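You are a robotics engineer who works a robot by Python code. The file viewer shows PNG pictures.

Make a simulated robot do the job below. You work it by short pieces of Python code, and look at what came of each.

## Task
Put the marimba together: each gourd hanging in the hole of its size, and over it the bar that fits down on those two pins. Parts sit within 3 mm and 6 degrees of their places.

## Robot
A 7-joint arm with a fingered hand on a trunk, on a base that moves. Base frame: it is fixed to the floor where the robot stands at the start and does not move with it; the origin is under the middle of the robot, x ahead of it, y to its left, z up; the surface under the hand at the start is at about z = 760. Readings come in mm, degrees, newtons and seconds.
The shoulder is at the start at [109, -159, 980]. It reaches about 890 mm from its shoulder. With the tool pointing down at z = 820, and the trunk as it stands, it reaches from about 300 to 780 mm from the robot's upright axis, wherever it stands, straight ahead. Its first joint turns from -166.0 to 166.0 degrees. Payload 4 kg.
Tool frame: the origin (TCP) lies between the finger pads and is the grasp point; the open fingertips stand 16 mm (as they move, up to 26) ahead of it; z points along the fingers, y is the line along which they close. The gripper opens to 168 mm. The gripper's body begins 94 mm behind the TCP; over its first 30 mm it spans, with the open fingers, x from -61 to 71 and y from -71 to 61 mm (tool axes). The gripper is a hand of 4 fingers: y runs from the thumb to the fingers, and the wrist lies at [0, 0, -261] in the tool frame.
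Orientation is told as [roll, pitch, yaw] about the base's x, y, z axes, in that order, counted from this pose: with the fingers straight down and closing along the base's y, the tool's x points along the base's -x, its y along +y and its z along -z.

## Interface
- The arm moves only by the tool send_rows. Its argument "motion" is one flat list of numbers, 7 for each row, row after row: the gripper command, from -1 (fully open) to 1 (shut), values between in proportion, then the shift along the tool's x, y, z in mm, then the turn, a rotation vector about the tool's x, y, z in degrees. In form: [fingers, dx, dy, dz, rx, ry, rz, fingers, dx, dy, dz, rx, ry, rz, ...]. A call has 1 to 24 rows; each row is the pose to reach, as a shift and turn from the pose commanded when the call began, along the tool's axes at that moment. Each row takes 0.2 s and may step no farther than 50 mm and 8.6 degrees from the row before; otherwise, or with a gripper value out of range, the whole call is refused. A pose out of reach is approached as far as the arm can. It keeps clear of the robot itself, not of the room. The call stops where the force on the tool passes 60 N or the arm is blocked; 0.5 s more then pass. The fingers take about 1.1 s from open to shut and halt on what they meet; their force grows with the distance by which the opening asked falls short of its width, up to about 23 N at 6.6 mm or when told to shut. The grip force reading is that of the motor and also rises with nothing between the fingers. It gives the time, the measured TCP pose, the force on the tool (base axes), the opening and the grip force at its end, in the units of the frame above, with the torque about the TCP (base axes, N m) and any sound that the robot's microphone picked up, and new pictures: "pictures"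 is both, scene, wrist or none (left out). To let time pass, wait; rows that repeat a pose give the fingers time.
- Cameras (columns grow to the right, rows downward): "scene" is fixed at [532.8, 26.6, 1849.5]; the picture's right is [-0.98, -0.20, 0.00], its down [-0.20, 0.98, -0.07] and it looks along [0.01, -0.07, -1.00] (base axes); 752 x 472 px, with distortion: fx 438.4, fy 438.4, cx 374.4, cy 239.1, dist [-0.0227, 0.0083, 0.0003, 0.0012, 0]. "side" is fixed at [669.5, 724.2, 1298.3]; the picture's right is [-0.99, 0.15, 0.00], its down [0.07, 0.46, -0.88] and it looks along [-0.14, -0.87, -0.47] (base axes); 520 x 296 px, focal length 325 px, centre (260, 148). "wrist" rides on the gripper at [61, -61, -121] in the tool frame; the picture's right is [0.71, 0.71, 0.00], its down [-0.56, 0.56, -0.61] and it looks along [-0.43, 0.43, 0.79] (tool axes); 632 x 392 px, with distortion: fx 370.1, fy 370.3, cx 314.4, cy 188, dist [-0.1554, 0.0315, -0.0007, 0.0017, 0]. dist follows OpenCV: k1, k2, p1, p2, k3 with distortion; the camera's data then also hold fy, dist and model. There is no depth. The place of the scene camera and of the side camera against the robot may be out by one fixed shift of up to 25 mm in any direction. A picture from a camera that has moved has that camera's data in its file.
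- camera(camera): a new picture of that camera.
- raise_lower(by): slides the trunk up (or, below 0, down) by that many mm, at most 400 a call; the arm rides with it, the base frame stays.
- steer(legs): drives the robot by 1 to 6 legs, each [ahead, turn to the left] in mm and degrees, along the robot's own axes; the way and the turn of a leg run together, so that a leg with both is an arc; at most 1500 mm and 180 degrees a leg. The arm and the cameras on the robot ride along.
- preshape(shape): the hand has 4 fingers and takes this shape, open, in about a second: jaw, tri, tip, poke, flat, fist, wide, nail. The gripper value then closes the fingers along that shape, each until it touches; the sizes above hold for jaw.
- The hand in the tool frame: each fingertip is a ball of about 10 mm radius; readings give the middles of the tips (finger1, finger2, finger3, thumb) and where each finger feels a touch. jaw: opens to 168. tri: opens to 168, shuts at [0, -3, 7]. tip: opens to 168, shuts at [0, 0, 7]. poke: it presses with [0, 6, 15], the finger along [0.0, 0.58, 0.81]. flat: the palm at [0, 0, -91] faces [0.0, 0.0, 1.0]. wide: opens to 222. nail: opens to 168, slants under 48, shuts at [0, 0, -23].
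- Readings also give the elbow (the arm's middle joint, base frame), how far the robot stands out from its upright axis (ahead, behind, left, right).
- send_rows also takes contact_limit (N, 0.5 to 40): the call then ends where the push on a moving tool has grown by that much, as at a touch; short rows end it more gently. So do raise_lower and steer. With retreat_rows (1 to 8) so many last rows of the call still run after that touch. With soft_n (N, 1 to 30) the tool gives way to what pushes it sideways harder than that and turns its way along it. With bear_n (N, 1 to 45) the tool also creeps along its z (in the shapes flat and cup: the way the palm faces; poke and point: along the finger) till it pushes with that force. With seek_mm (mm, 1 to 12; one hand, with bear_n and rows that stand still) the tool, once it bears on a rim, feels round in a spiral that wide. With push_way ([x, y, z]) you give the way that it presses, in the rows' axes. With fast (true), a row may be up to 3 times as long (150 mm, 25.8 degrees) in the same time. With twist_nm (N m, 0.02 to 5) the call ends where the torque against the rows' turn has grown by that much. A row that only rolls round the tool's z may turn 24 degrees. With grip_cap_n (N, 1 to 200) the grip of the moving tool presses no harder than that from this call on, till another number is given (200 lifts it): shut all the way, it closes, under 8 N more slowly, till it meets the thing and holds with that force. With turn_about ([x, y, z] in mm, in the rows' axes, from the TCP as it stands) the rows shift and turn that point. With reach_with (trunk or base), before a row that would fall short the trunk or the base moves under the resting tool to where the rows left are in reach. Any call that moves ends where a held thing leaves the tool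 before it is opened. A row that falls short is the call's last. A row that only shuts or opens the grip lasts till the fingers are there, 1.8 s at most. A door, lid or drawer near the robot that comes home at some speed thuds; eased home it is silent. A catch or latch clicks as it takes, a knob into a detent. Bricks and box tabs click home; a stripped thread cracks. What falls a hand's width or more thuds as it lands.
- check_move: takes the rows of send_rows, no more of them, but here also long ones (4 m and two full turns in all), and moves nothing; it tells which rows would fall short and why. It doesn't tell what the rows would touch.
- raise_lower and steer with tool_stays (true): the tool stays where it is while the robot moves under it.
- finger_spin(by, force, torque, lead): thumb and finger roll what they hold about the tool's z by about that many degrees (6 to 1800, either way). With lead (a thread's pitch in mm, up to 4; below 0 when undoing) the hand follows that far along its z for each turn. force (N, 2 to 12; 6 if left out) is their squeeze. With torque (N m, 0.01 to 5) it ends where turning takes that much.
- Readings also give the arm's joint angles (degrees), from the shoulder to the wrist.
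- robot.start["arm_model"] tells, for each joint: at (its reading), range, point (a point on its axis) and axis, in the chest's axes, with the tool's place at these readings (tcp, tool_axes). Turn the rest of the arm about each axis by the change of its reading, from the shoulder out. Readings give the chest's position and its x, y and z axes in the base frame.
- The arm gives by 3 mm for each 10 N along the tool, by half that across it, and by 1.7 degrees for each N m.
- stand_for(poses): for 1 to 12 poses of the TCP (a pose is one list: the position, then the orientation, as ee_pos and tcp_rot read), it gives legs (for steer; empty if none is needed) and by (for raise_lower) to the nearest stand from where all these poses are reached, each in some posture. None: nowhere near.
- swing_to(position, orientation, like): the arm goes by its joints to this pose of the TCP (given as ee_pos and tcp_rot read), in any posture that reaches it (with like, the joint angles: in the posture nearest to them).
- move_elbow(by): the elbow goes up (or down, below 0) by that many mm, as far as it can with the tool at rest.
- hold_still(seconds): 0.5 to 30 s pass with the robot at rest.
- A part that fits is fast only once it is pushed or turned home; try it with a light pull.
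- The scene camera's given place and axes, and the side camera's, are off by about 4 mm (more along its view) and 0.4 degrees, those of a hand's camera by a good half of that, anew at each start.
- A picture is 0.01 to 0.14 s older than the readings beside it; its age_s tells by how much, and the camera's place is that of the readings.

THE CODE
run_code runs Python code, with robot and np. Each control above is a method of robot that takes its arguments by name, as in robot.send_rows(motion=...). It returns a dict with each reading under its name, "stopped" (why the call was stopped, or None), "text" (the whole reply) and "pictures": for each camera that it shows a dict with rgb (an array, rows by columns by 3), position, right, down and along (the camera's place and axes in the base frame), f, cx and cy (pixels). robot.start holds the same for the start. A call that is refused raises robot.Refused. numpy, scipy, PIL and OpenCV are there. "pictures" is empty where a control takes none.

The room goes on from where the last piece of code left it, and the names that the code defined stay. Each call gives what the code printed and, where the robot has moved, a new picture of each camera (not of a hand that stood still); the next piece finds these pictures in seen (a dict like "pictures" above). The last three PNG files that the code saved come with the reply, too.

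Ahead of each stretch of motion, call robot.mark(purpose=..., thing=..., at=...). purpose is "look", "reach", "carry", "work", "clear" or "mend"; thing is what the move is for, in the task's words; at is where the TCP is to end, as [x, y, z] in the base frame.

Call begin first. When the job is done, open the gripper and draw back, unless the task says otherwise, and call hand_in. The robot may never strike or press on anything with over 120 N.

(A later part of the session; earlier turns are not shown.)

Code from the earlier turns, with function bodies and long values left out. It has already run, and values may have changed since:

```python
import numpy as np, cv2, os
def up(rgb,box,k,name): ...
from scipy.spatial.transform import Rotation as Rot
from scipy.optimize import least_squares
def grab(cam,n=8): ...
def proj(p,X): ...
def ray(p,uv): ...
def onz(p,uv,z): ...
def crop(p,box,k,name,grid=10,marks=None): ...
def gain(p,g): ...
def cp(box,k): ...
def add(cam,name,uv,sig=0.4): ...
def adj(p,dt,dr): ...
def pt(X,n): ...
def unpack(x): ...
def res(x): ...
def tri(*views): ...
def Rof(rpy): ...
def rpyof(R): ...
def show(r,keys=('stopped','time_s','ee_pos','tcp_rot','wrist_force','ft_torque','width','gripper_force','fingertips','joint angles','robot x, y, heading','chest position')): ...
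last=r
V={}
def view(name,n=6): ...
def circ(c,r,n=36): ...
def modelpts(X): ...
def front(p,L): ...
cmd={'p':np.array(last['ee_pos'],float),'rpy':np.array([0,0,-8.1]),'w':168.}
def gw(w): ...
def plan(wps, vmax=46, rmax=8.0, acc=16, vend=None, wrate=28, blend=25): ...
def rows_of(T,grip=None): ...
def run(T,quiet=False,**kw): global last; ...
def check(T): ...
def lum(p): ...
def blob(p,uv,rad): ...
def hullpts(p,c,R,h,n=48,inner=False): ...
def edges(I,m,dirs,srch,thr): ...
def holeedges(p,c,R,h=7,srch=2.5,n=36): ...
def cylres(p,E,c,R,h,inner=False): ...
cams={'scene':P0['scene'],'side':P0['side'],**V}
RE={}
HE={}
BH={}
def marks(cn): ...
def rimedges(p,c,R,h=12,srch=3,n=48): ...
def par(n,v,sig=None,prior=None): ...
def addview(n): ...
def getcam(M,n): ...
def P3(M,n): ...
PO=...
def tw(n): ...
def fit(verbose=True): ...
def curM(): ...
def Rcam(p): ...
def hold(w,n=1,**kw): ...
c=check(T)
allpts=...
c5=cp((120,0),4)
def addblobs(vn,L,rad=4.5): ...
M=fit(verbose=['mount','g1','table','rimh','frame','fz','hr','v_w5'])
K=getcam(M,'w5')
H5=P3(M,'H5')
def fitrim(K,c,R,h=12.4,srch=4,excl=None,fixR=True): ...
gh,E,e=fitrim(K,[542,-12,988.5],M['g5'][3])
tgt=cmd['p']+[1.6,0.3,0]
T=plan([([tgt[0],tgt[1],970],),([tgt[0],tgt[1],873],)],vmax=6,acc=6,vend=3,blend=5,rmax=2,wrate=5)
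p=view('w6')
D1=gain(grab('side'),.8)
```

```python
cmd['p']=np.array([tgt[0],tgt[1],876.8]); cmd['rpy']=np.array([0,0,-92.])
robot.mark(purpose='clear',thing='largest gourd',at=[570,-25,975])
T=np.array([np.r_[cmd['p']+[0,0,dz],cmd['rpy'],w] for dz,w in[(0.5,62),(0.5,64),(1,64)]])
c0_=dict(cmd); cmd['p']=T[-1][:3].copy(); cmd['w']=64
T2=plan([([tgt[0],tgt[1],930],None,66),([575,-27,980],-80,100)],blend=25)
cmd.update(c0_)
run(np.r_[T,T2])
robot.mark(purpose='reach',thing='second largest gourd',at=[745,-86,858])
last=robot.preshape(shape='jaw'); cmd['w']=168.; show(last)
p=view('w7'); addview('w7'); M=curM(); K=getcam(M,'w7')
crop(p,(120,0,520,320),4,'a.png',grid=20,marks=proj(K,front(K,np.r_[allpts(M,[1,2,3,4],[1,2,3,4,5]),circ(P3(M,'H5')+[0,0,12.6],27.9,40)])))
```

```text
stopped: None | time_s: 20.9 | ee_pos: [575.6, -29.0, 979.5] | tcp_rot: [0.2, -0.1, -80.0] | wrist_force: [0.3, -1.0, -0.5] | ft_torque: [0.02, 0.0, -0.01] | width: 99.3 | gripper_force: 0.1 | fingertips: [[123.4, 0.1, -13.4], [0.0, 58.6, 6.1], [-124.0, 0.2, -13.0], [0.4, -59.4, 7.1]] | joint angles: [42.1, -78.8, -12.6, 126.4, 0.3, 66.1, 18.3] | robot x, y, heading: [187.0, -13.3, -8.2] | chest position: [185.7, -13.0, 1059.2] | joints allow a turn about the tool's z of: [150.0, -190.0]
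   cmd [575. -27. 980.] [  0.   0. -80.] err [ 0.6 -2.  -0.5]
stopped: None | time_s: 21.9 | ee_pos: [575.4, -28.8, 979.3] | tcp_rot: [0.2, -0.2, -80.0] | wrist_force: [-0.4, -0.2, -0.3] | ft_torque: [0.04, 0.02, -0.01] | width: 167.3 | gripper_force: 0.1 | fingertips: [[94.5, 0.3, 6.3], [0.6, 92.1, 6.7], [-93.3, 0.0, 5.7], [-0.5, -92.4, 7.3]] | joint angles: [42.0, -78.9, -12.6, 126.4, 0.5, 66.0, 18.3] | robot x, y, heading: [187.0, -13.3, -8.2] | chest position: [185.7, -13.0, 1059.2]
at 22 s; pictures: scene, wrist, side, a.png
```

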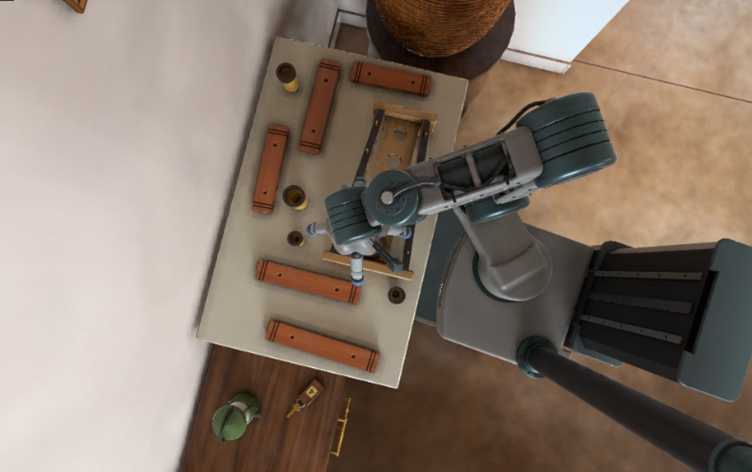

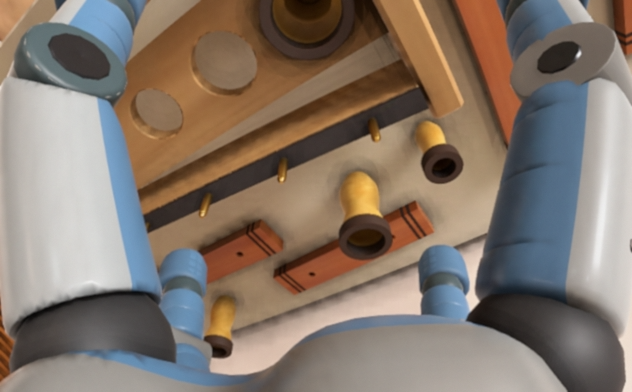

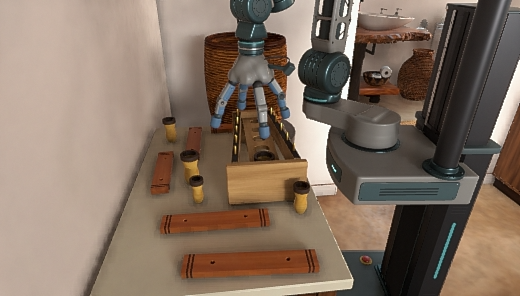

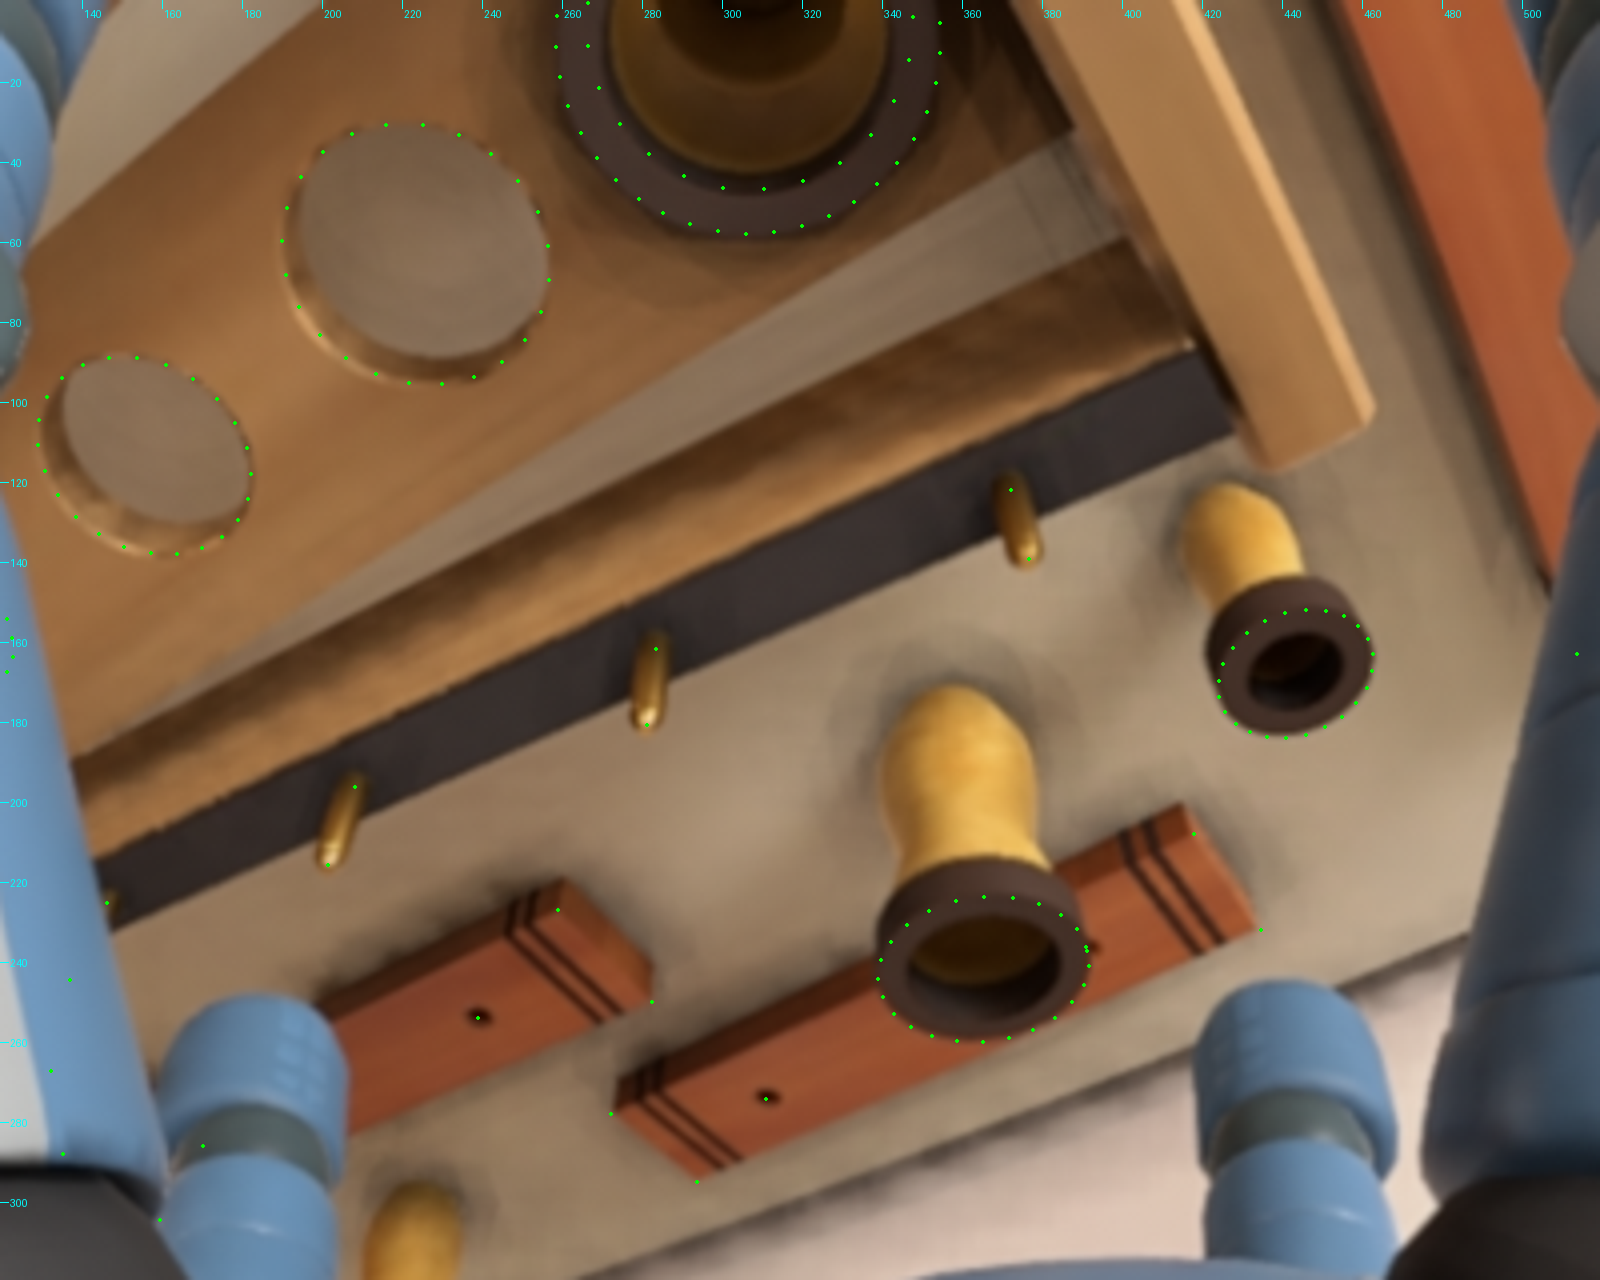

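```python
c7=cp((120,0),4)
addblobs('w7',['b3b','b2a'],4)
for i in(3,4): HE['w7',i]=holeedges(K,P3(M,f'H{i}'),M['hr'][0]+M['hr'][1]*(i-3),h=10,srch=2.5)
RE['w7',1]=rimedges(K,M['g1'][:3],17.6,srch=2.5); RE['w7',4]=rimedges(K,M['g4'][:3],25,srch=2.5)
K6=getcam(M,V['w6']); addview('w6'); HE['w6',4]=holeedges(K6,P3(M,'H4'),22.5,h=10,srch=4,n=60)
# touch height: fingertip (16 ahead of the TCP, idle one 14.5) met the shelf
M=fit(verbose=['mount','g4','g2','g3','g1','table','rimh','frame','fz','hr','v_w6','v_w7'])
g=M['g4']
T=plan([([g[0]-12,g[1]+4,955],-137,76),([g[0],g[1],905],-137,72)],blend=40)
c=check(T)
if 'every row is in reach' in c['text']:
    run(T); p=view('w8'); addview('w8'); M=curM(); K=getcam(M,'w8')
    gh,E,e=fitrim(K,g[:3],g[3]); print(gh,e)
    crop(p,(120,0,520,320),4,'a.png',grid=20,marks=np.r_[E,proj(K,front(K,allpts(M,[1,2,3],[1,2,3,4,5])))])
```

```text
cost 94.63106857600252
mount [-2.57  2.62  0.91 -0.09  0.03 -0.26] +- [0.93 0.97 2.   0.08 0.08 0.13]
frame [ 537.97 -142.8    -2.18   66.18   66.99    5.48] +- [0.64 0.59 0.13 0.16 0.15 0.08]
fz [859.9   10.4  885.22 907.05] +- [2.08 0.52 2.1  2.05]
hr [20.02  2.36] +- [0.14 0.07]
table [762.06] +- [2.41]
rimh [12.7] +- [0.3]
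g1 [726.47   8.66 831.41  17.63] +- [0.81 0.68 2.13 0.13]
g2 [467.57  91.52 839.83  20.14] +- [1.02 1.   2.2  0.28]
g3 [ 828.05 -372.81  847.4    22.51] +- [0.85 0.66 2.2  0.22]
g4 [745.02 -85.94 855.74  25.16] +- [0.68 0.6  2.09 0.16]
v_w7 [ 0.05 -0.11  0.35 -0.03 -0.02 -0.04] +- [0.32 0.35 0.43 0.06 0.06 0.06]
v_w6 [ 0.11  0.49 -0.43  0.07  0.    0.02] +- [0.35 0.58 0.59 0.1  0.07 0.07]
  big ('scene', 'b4b-') [0.44 1.56]
  big ('w1', 'rim', 1) 1.0572315105089929
11 rows; every row is in reach
fingertips at the last pose, as now bent (base frame): [[815.0, -22.0, 899.0], [808.0, -154.0, 898.0], [677.0, -150.0, 899.0], [683.0, -19.0, 898.0]]
stopped: None | time_s: 24.6 | ee_pos: [745.4, -86.7, 905.7] | tcp_rot: [-0.1, 0.3, -137.1] | wrist_force: [-1.1, 0.2, -0.6] | ft_torque: [0.02, 0.03, 0.01] | width: 71.6 | gripper_force: 0.0 | fingertips: [[42.8, -0.2, 6.5], [0.6, 43.5, 5.9], [-44.1, -0.4, 6.2], [0.2, -45.0, 7.0]] | joint angles: [39.5, -56.0, 21.9, 100.4, -0.5, 57.5, 55.8] | robot x, y, heading: [187.0, -13.3, -8.2] | chest position: [185.7, -13.0, 1059.1] | joints allow a turn about the tool's z of: [120.0, -230.0]
   cmd [745.02 -85.94 905.  ] [   0.    0. -137.] err [ 0.38 -0.76  0.7 ]
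[744.41 -85.46 856.82  25.16] 0.07654567011166254
at 25 s; pictures: scene, wrist, side, a.png
```

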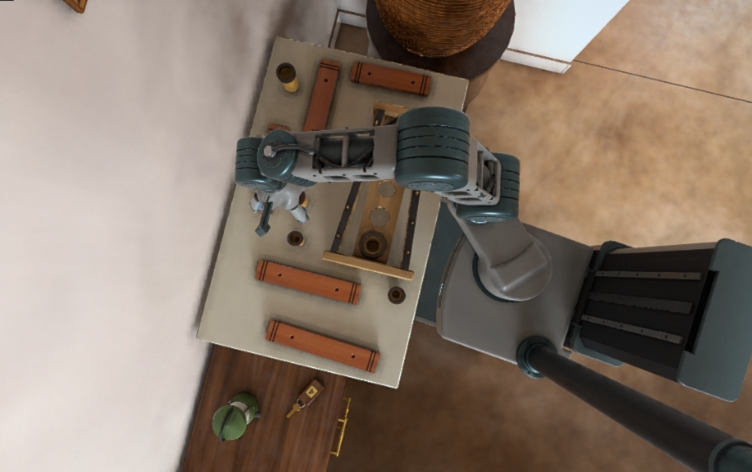

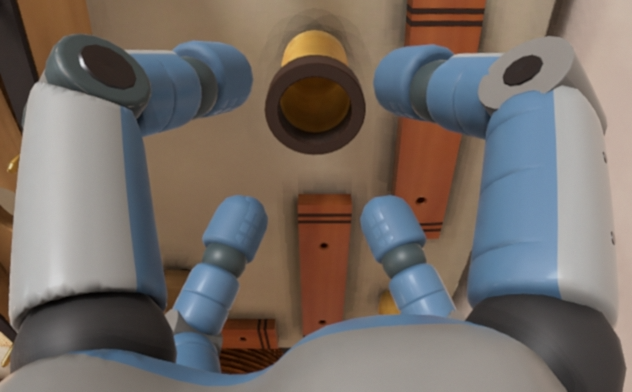

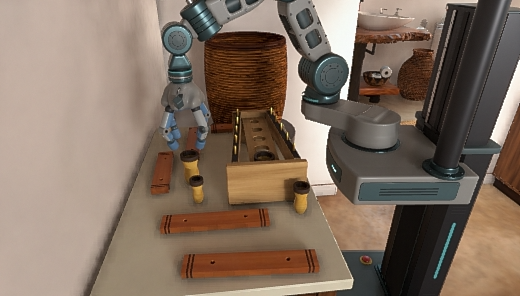

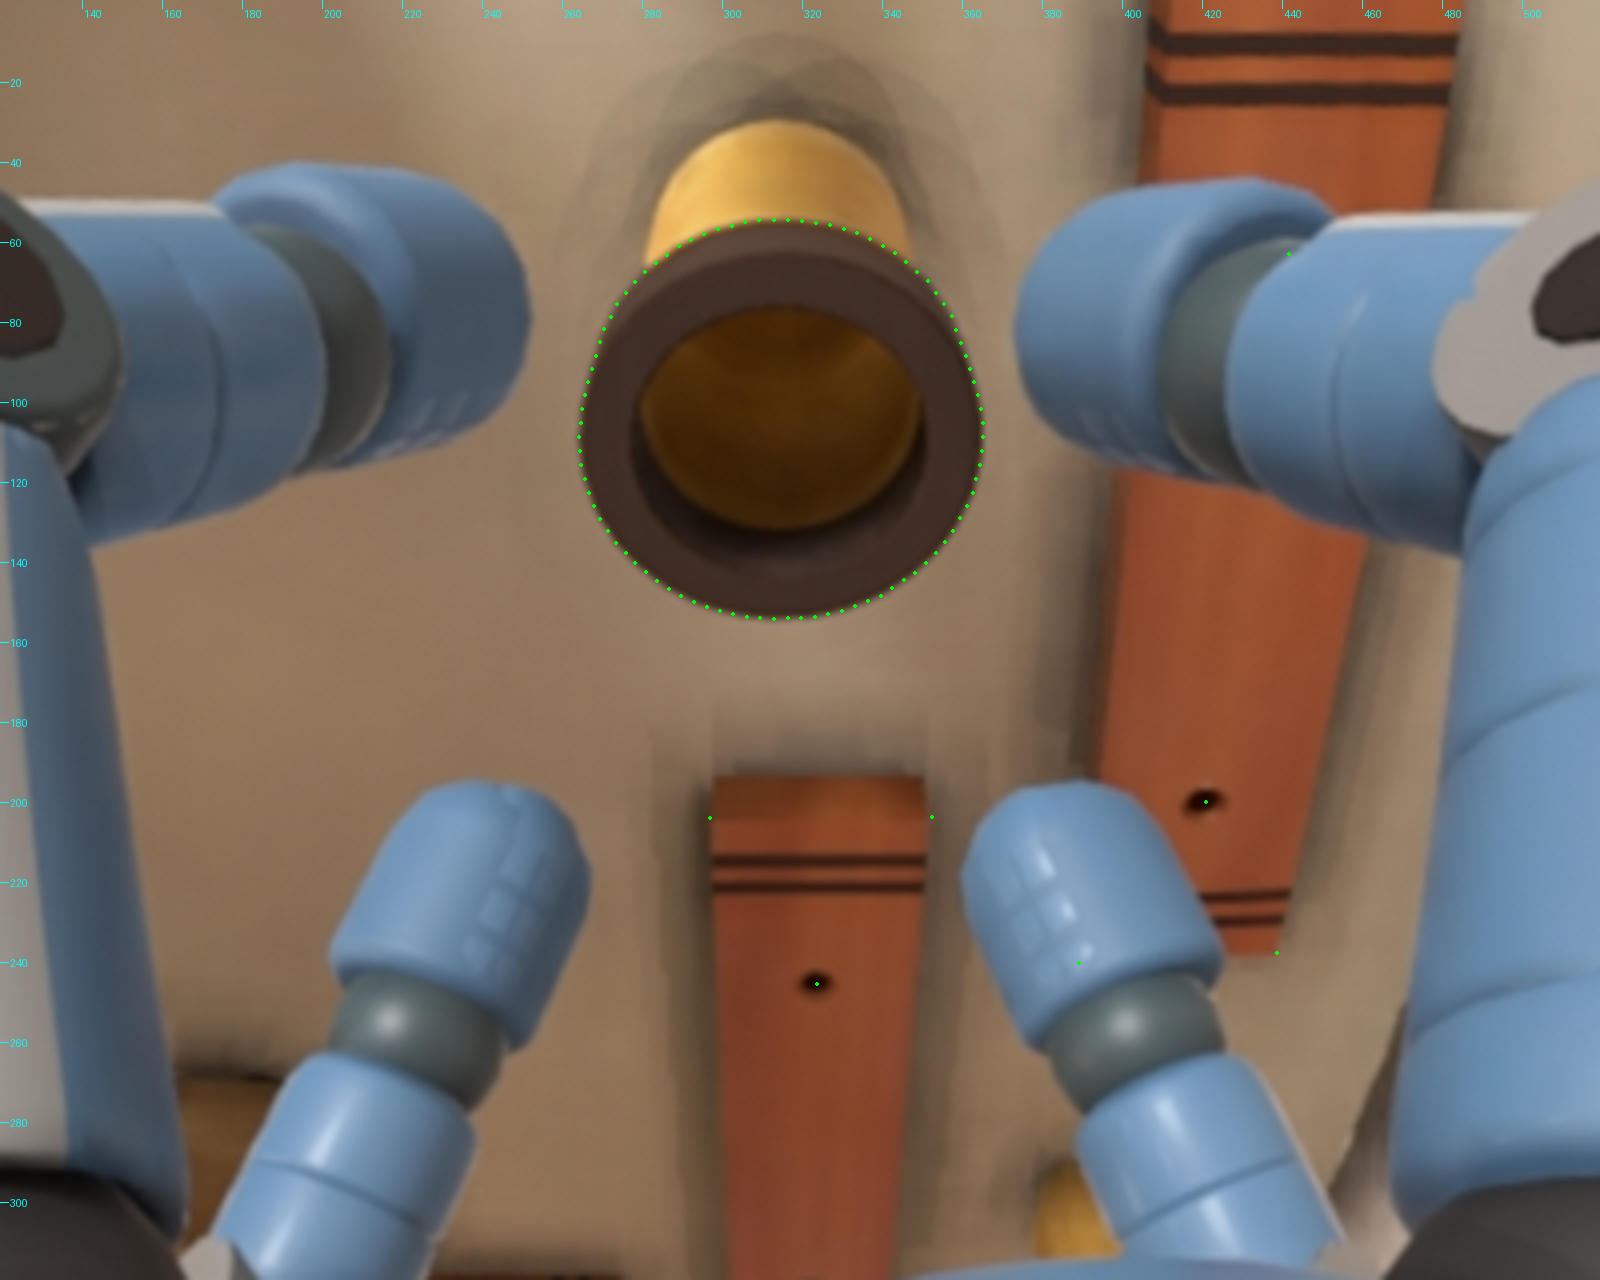

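```python
RE['w8',4]=E; addblobs('w8',['b3b','b2a'],6)
T=plan([([744.7,-85.5,859],None,68)],vmax=20,acc=10)
T=np.r_[T,[np.r_[T[-1][:6],68]],[np.r_[T[-1][:6],36]]]
r=run(T,grip_cap_n=10)
p=view('w9'); K=getcam(curM(),p)
MOUNT_R=Rot.from_euler('xyz',[-37.83,0,45.04],degrees=True).as_matrix()
def toolpose(p):
    R=Rcam(p)@MOUNT_R.T; return p['position']-R@np.array([61.2,-60.9,-120.5]),R
tp,tR=toolpose(p); print('tool',tp,rpyof(tR))
gh,E,e=fitrim(K,g[:3],g[3]); print(gh,e,'in tool',tR.T@(gh[:3]-tp))
crop(p,(120,0,520,320),4,'a.png',grid=20,marks=E)
```

```text
stopped: None | time_s: 26.9 | ee_pos: [744.4, -85.2, 858.9] | tcp_rot: [-0.1, 0.3, -137.1] | wrist_force: [0.2, 0.5, 0.2] | ft_torque: [0.01, 0.0, 0.02] | width: 46.3 | gripper_force: 10.0 | fingertips: [[32.1, -0.4, 5.8], [-0.3, 31.5, 5.8], [-31.6, 0.1, 6.8], [0.0, -30.1, 6.1]] | joint angles: [41.5, -58.5, 27.6, 102.2, -0.4, 50.1, 56.2] | robot x, y, heading: [187.0, -13.3, -8.2] | chest position: [185.7, -13.0, 1058.7] | mean force: [-0.04, 0.04, 0.11] | touch: [[24.9, 1.5, 5.5], [-1.3, 24.7, 5.1], [-24.3, -0.1, 6.1], [1.0, -25.6, 5.8]] | joints allow a turn about the tool's z of: [120.0, -230.0]
   cmd [744.7 -85.5 859. ] [   0.    0. -137.] err [-0.3  0.3 -0.1]
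tool [744.27 -85.41 859.49] [   0.07    0.26 -137.  ]
[745.44 -83.82 858.95  25.16] 0.14700711769425204 in tool [ 1.94 -0.37  0.55]
at 27 s; pictures: scene, wrist, side, a.png
```

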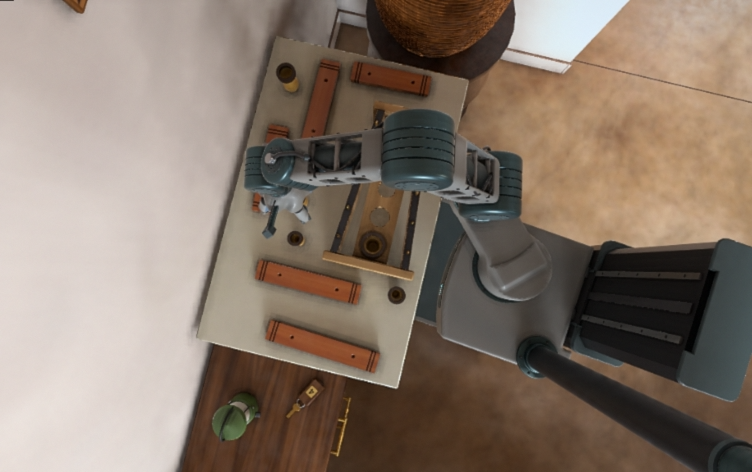

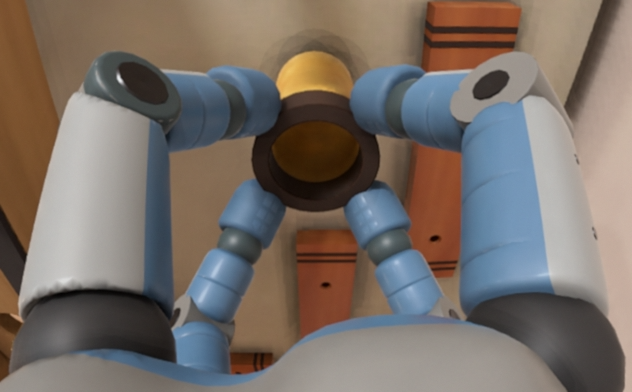

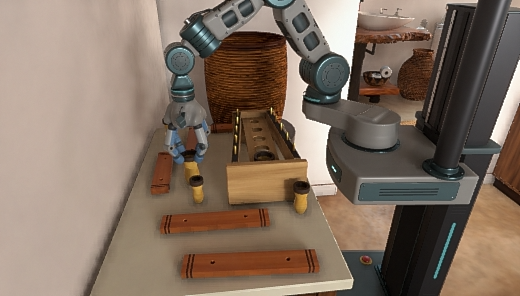

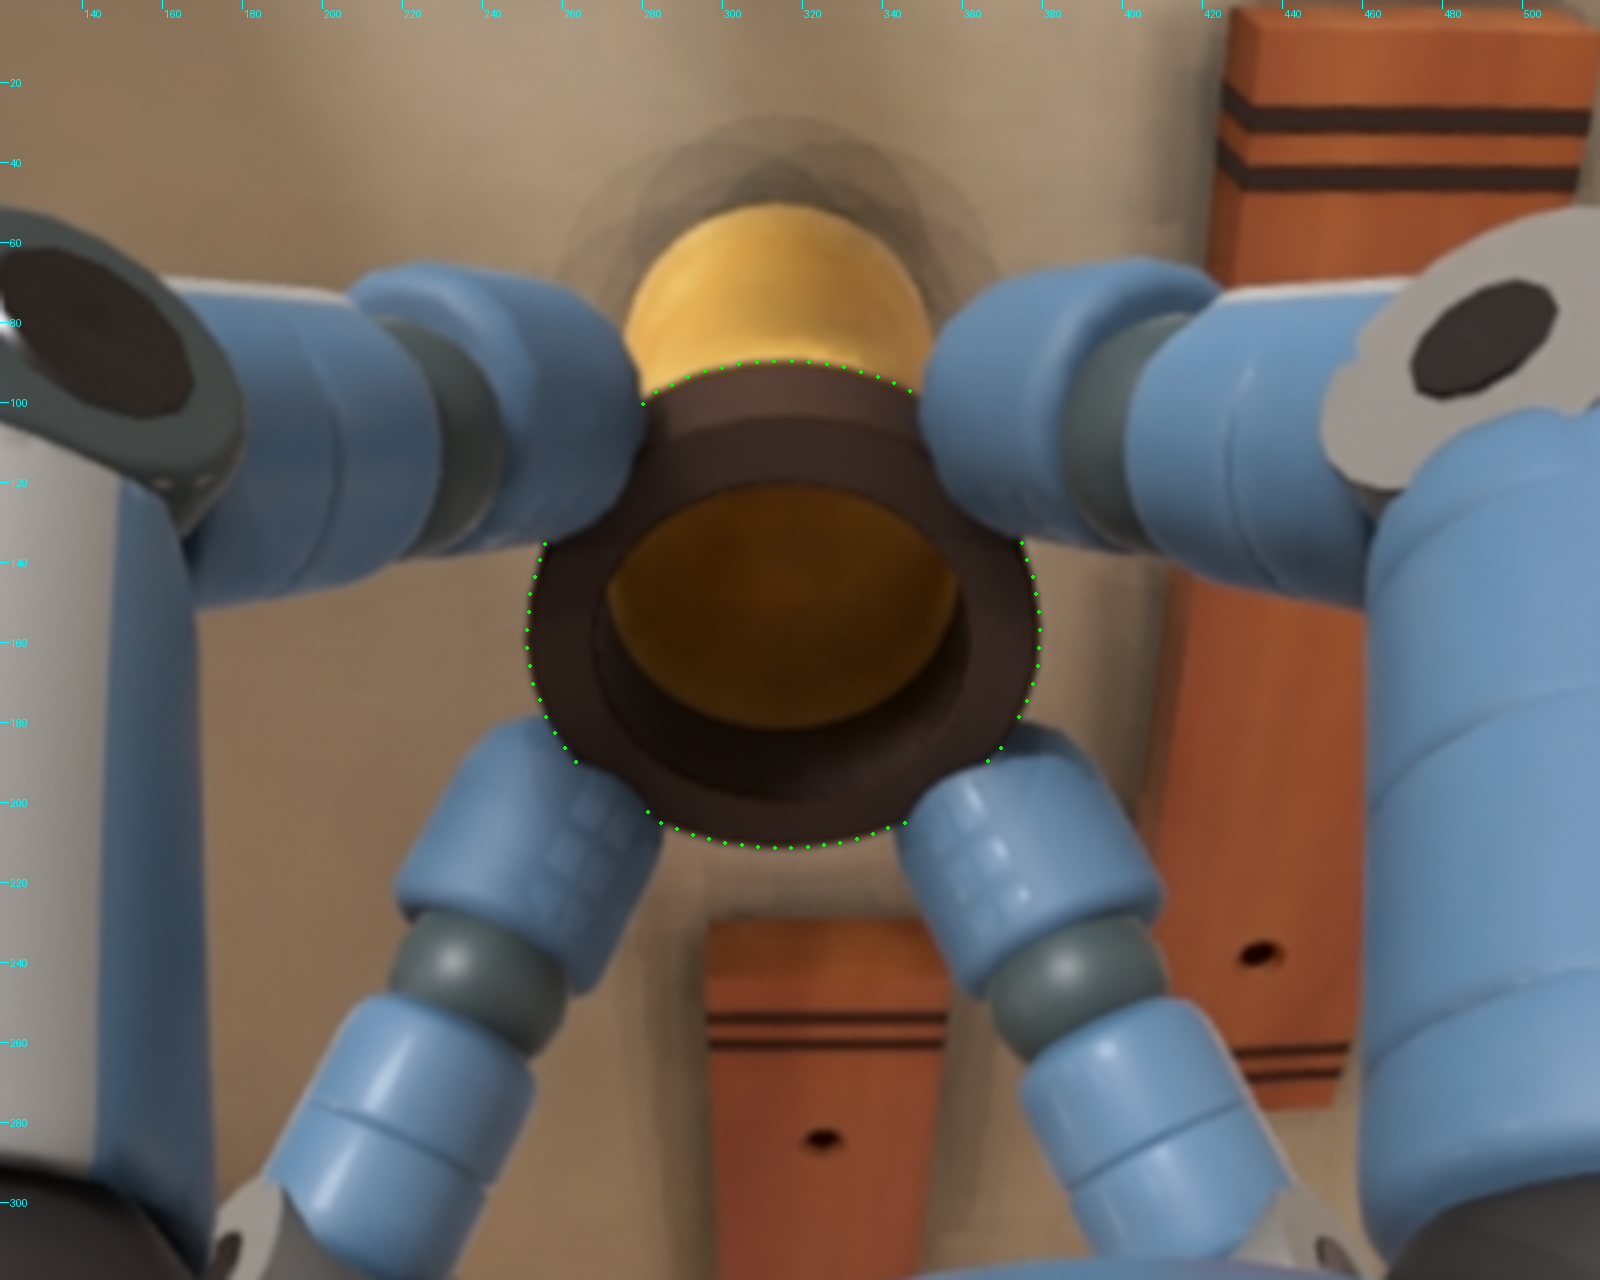

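```python
H=P3(M,'H4'); print(H)
robot.mark(purpose='carry',thing='second largest gourd',at=[H[0],H[1],878])
T=plan([([742,-85.5,950],),([690,-84,1020],),([H[0]+12,H[1]-.5,1020],),([H[0]-.6,H[1]-.8,980],)],blend=[40,40,25],vmax=42)
c=check(T)
if 'every row is in reach' in c['text']:
    run(T); p=view('w10'); addview('w10'); M=curM(); K=getcam(M,'w10'); tp,tR=toolpose(p); print('tool',tp,rpyof(tR))
    gh,E,e=fitrim(K,tp-[0,0,1],g[3]); print(gh,e,'in tool',tR.T@(gh[:3]-tp))
    crop(p,(120,0,520,320),4,'a.png',grid=20,marks=np.r_[E,proj(K,front(K,allpts(M,[1,2,3],[1,2,3,4,5])))])
    D1=gain(grab('side'),.8); V['w10']['side']=D1; crop(D1,(200,60,340,220),8,'c.png')
```

```text
[540.49 -76.67 859.9 ]
11 rows; every row is in reach
fingertips at the last pose, as now bent (base frame): [[564.0, -56.0, 974.0], [562.0, -101.0, 974.0], [518.0, -99.0, 974.0], [519.0, -55.0, 974.0]]
stopped: None | time_s: 29.5 | ee_pos: [540.8, -77.6, 980.6] | tcp_rot: [0.0, -0.1, -136.9] | wrist_force: [0.0, -0.2, -0.1] | ft_torque: [-0.02, -0.04, 0.01] | width: 46.8 | gripper_force: 10.2 | fingertips: [[32.1, -0.4, 5.8], [-0.3, 31.5, 5.8], [-31.6, 0.1, 6.8], [0.7, -31.5, 5.7]] | joint angles: [49.6, -80.2, -19.4, 132.0, 0.1, 67.6, 69.2] | robot x, y, heading: [187.0, -13.3, -8.2] | chest position: [185.8, -13.0, 1058.7] | touch: [[24.8, 1.4, 6.4], [-1.8, 25.5, 5.6], [-24.4, -1.0, 6.0], [1.1, -25.0, 6.3]] | joints allow a turn about the tool's z of: [100.0, -240.0]
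   cmd [539.89 -77.47 980.  ] [   0.    0. -137.] err [ 0.91 -0.13  0.6 ]
tool [539.67 -77.08 980.49] [   0.1    -0.18 -136.92]
[540.84 -75.23 980.42  25.16] 0.17859736861143188 in tool [ 2.12 -0.56  0.06]
at 29 s; pictures: scene, wrist, side, a.png, c.png
```

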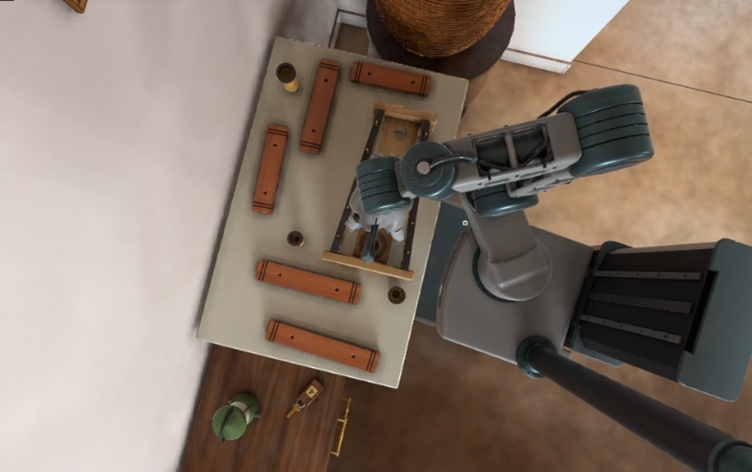

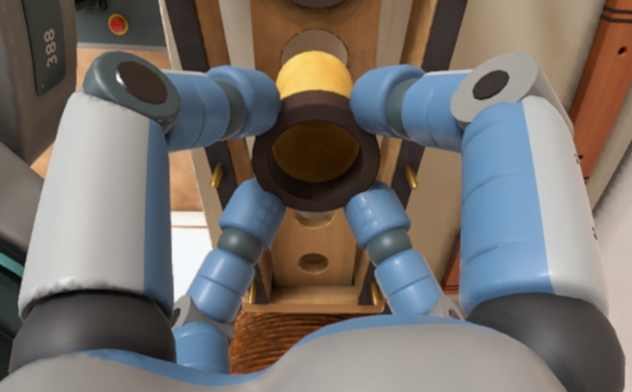

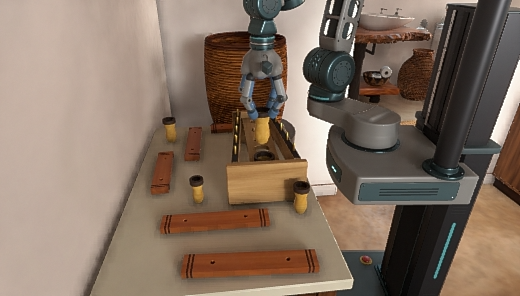

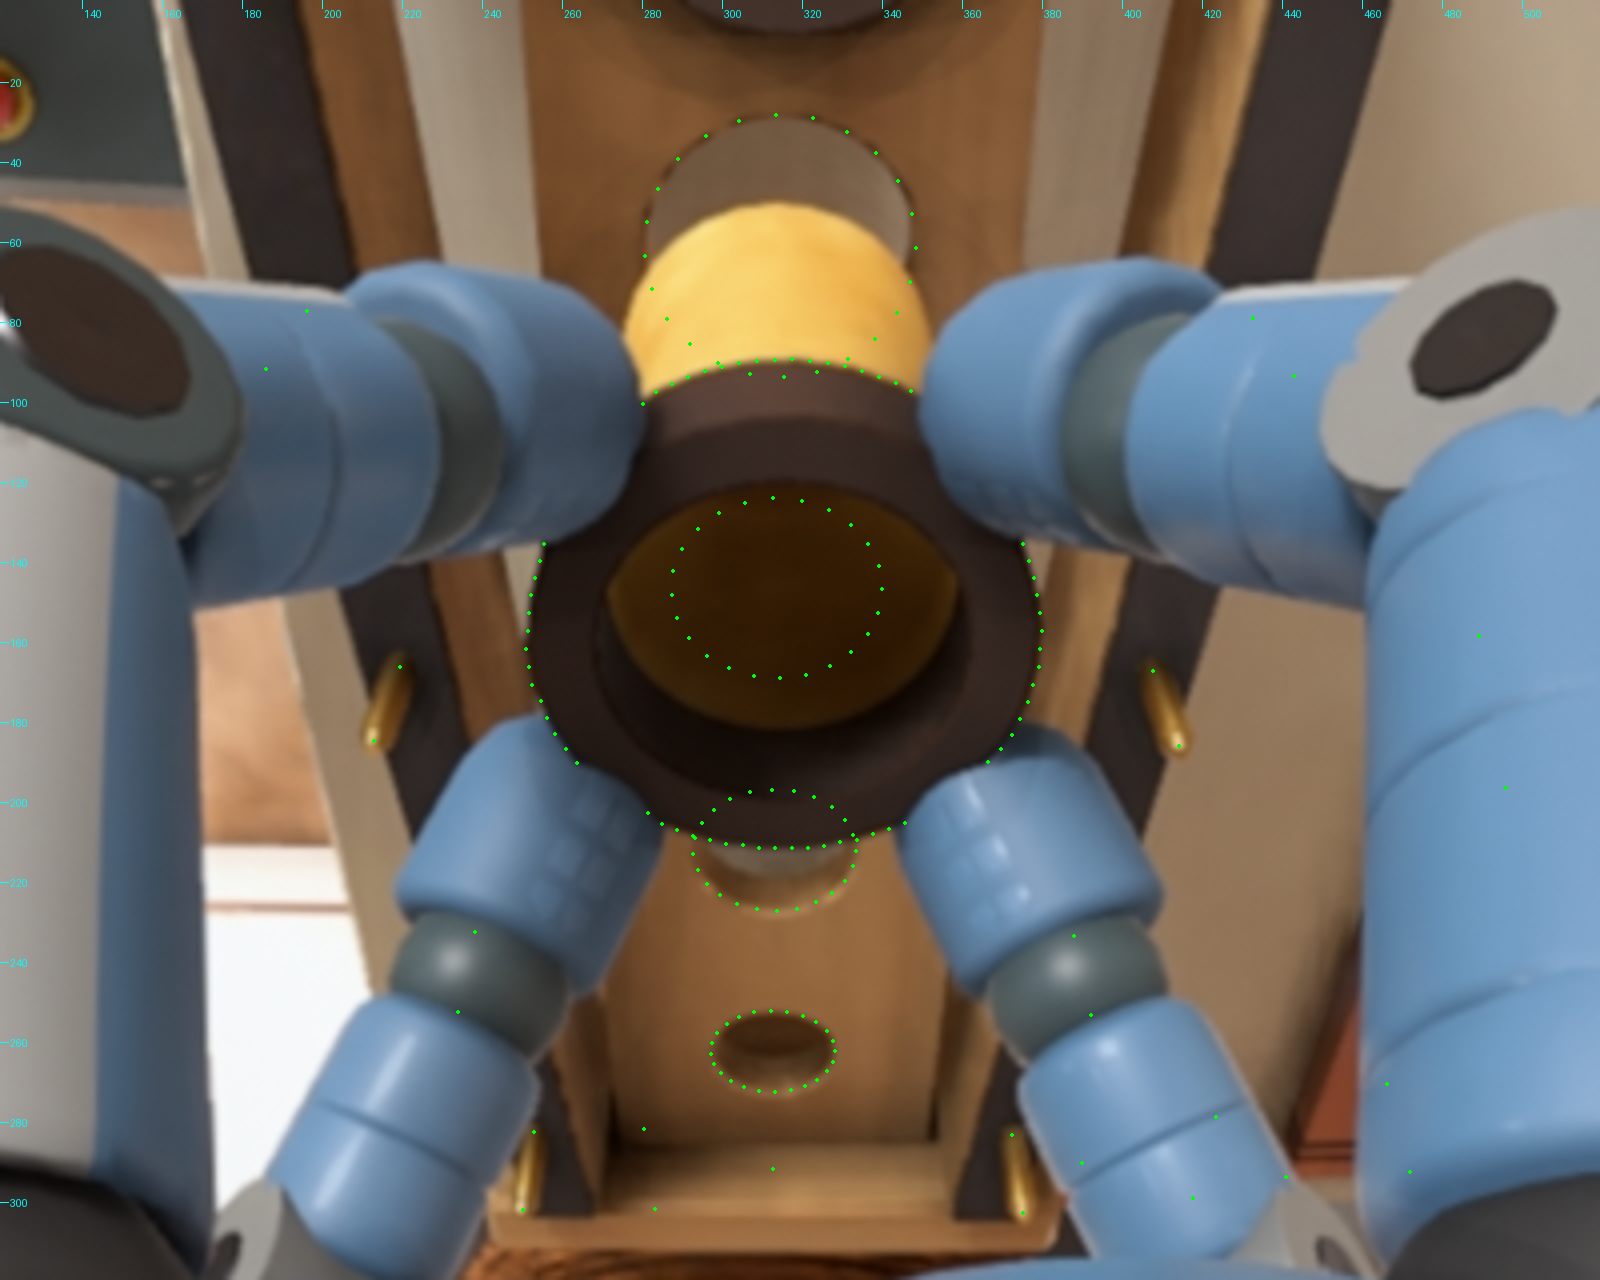

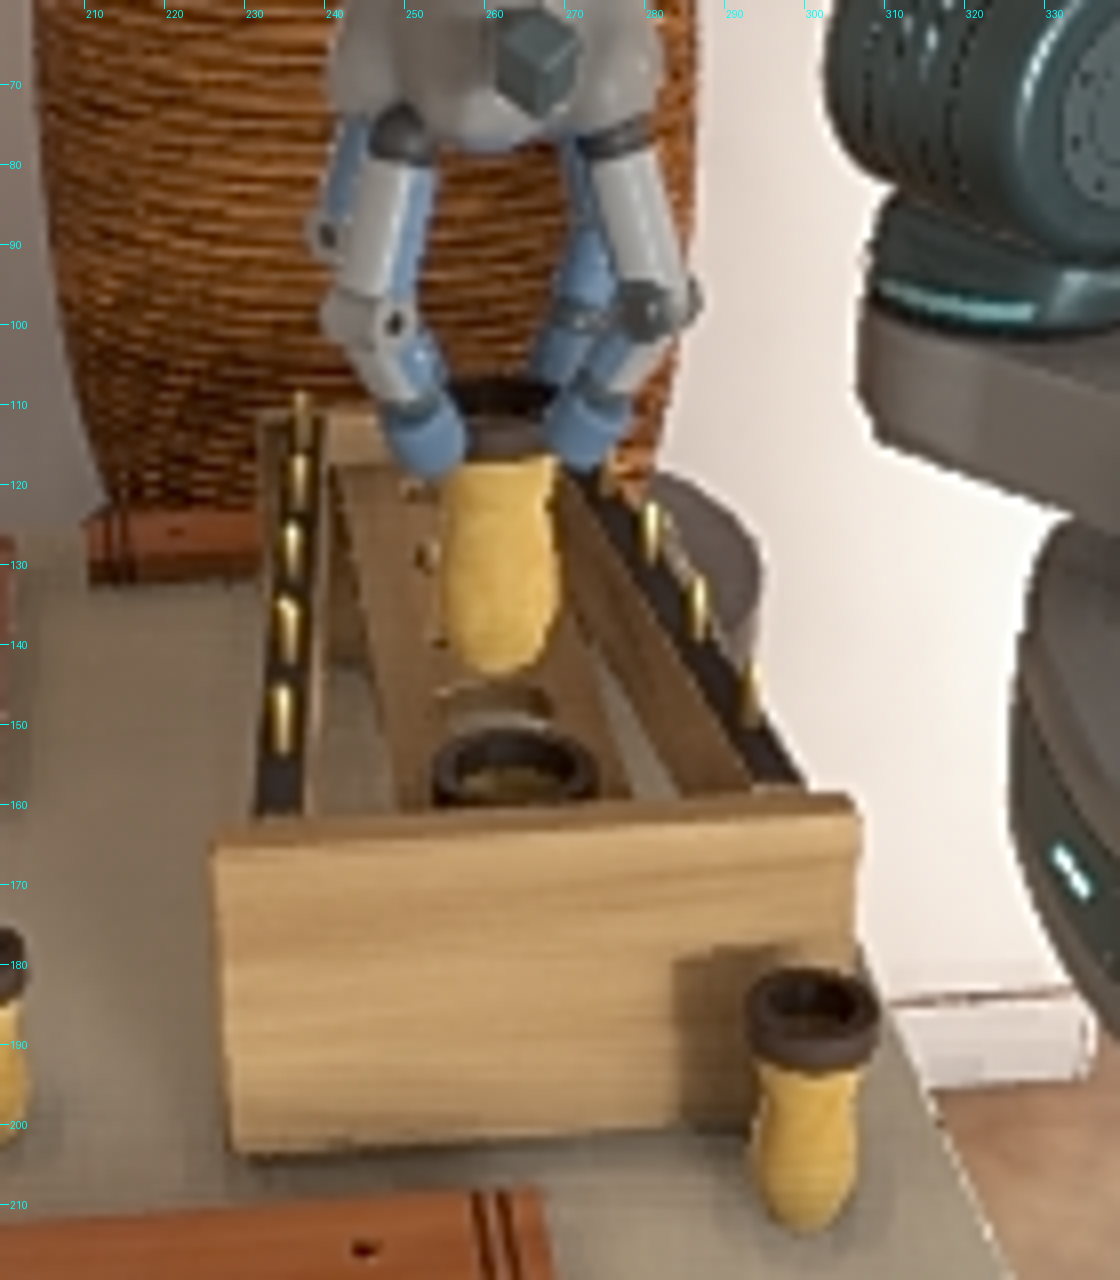

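```python
def lower(xy,z,lim=4,first=15,vmax=6):
    z0=cmd['p'][2]
    T=plan([([xy[0],xy[1],z0-min(first,(z0-z)/2)],),([xy[0],xy[1],z],)],vmax=vmax,acc=6,vend=3,blend=5,rmax=2,wrate=5)
    rp=cmd['rpy'].copy()
    r=run(T,contact_limit=lim)
    if r['stopped']: cmd['p'][:2]=xy; cmd['rpy']=rp
    return r
r=lower(cmd['p'][:2]+[-.2,-.6],878)
p=view('w11'); K=getcam(curM(),p); tp,tR=toolpose(p); print('tool',tp,rpyof(tR))
crop(p,(120,0,520,320),4,'a.png',grid=20,marks=proj(K,front(K,allpts(M))))
```

```text
stopped: None | time_s: 34.1 | ee_pos: [538.7, -77.4, 876.4] | tcp_rot: [0.0, -0.2, -136.9] | wrist_force: [1.3, 0.1, 0.2] | ft_torque: [0.01, 0.01, 0.01] | width: 46.8 | gripper_force: 10.0 | fingertips: [[32.1, -0.4, 5.8], [-0.3, 31.5, 5.8], [-31.6, 0.1, 6.8], [0.7, -31.5, 5.7]] | joint angles: [53.4, -84.2, -5.5, 141.9, 0.1, 43.7, 69.6] | robot x, y, heading: [187.0, -13.3, -8.2] | chest position: [186.1, -13.4, 1057.3] | touch: [[25.0, 0.4, 5.2], [-0.9, 24.8, 5.5], [-24.0, -0.9, 6.1], [0.5, -24.8, 6.1]] | joints allow a turn about the tool's z of: [100.0, -240.0]
   cmd [539.69 -78.07 878.  ] [   0.    0. -137.] err [-0.99  0.67 -1.6 ]
tool [539.18 -78.36 878.04] [   0.11   -0.21 -136.88]
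at 34 s; pictures: scene, wrist, side, a.png
```

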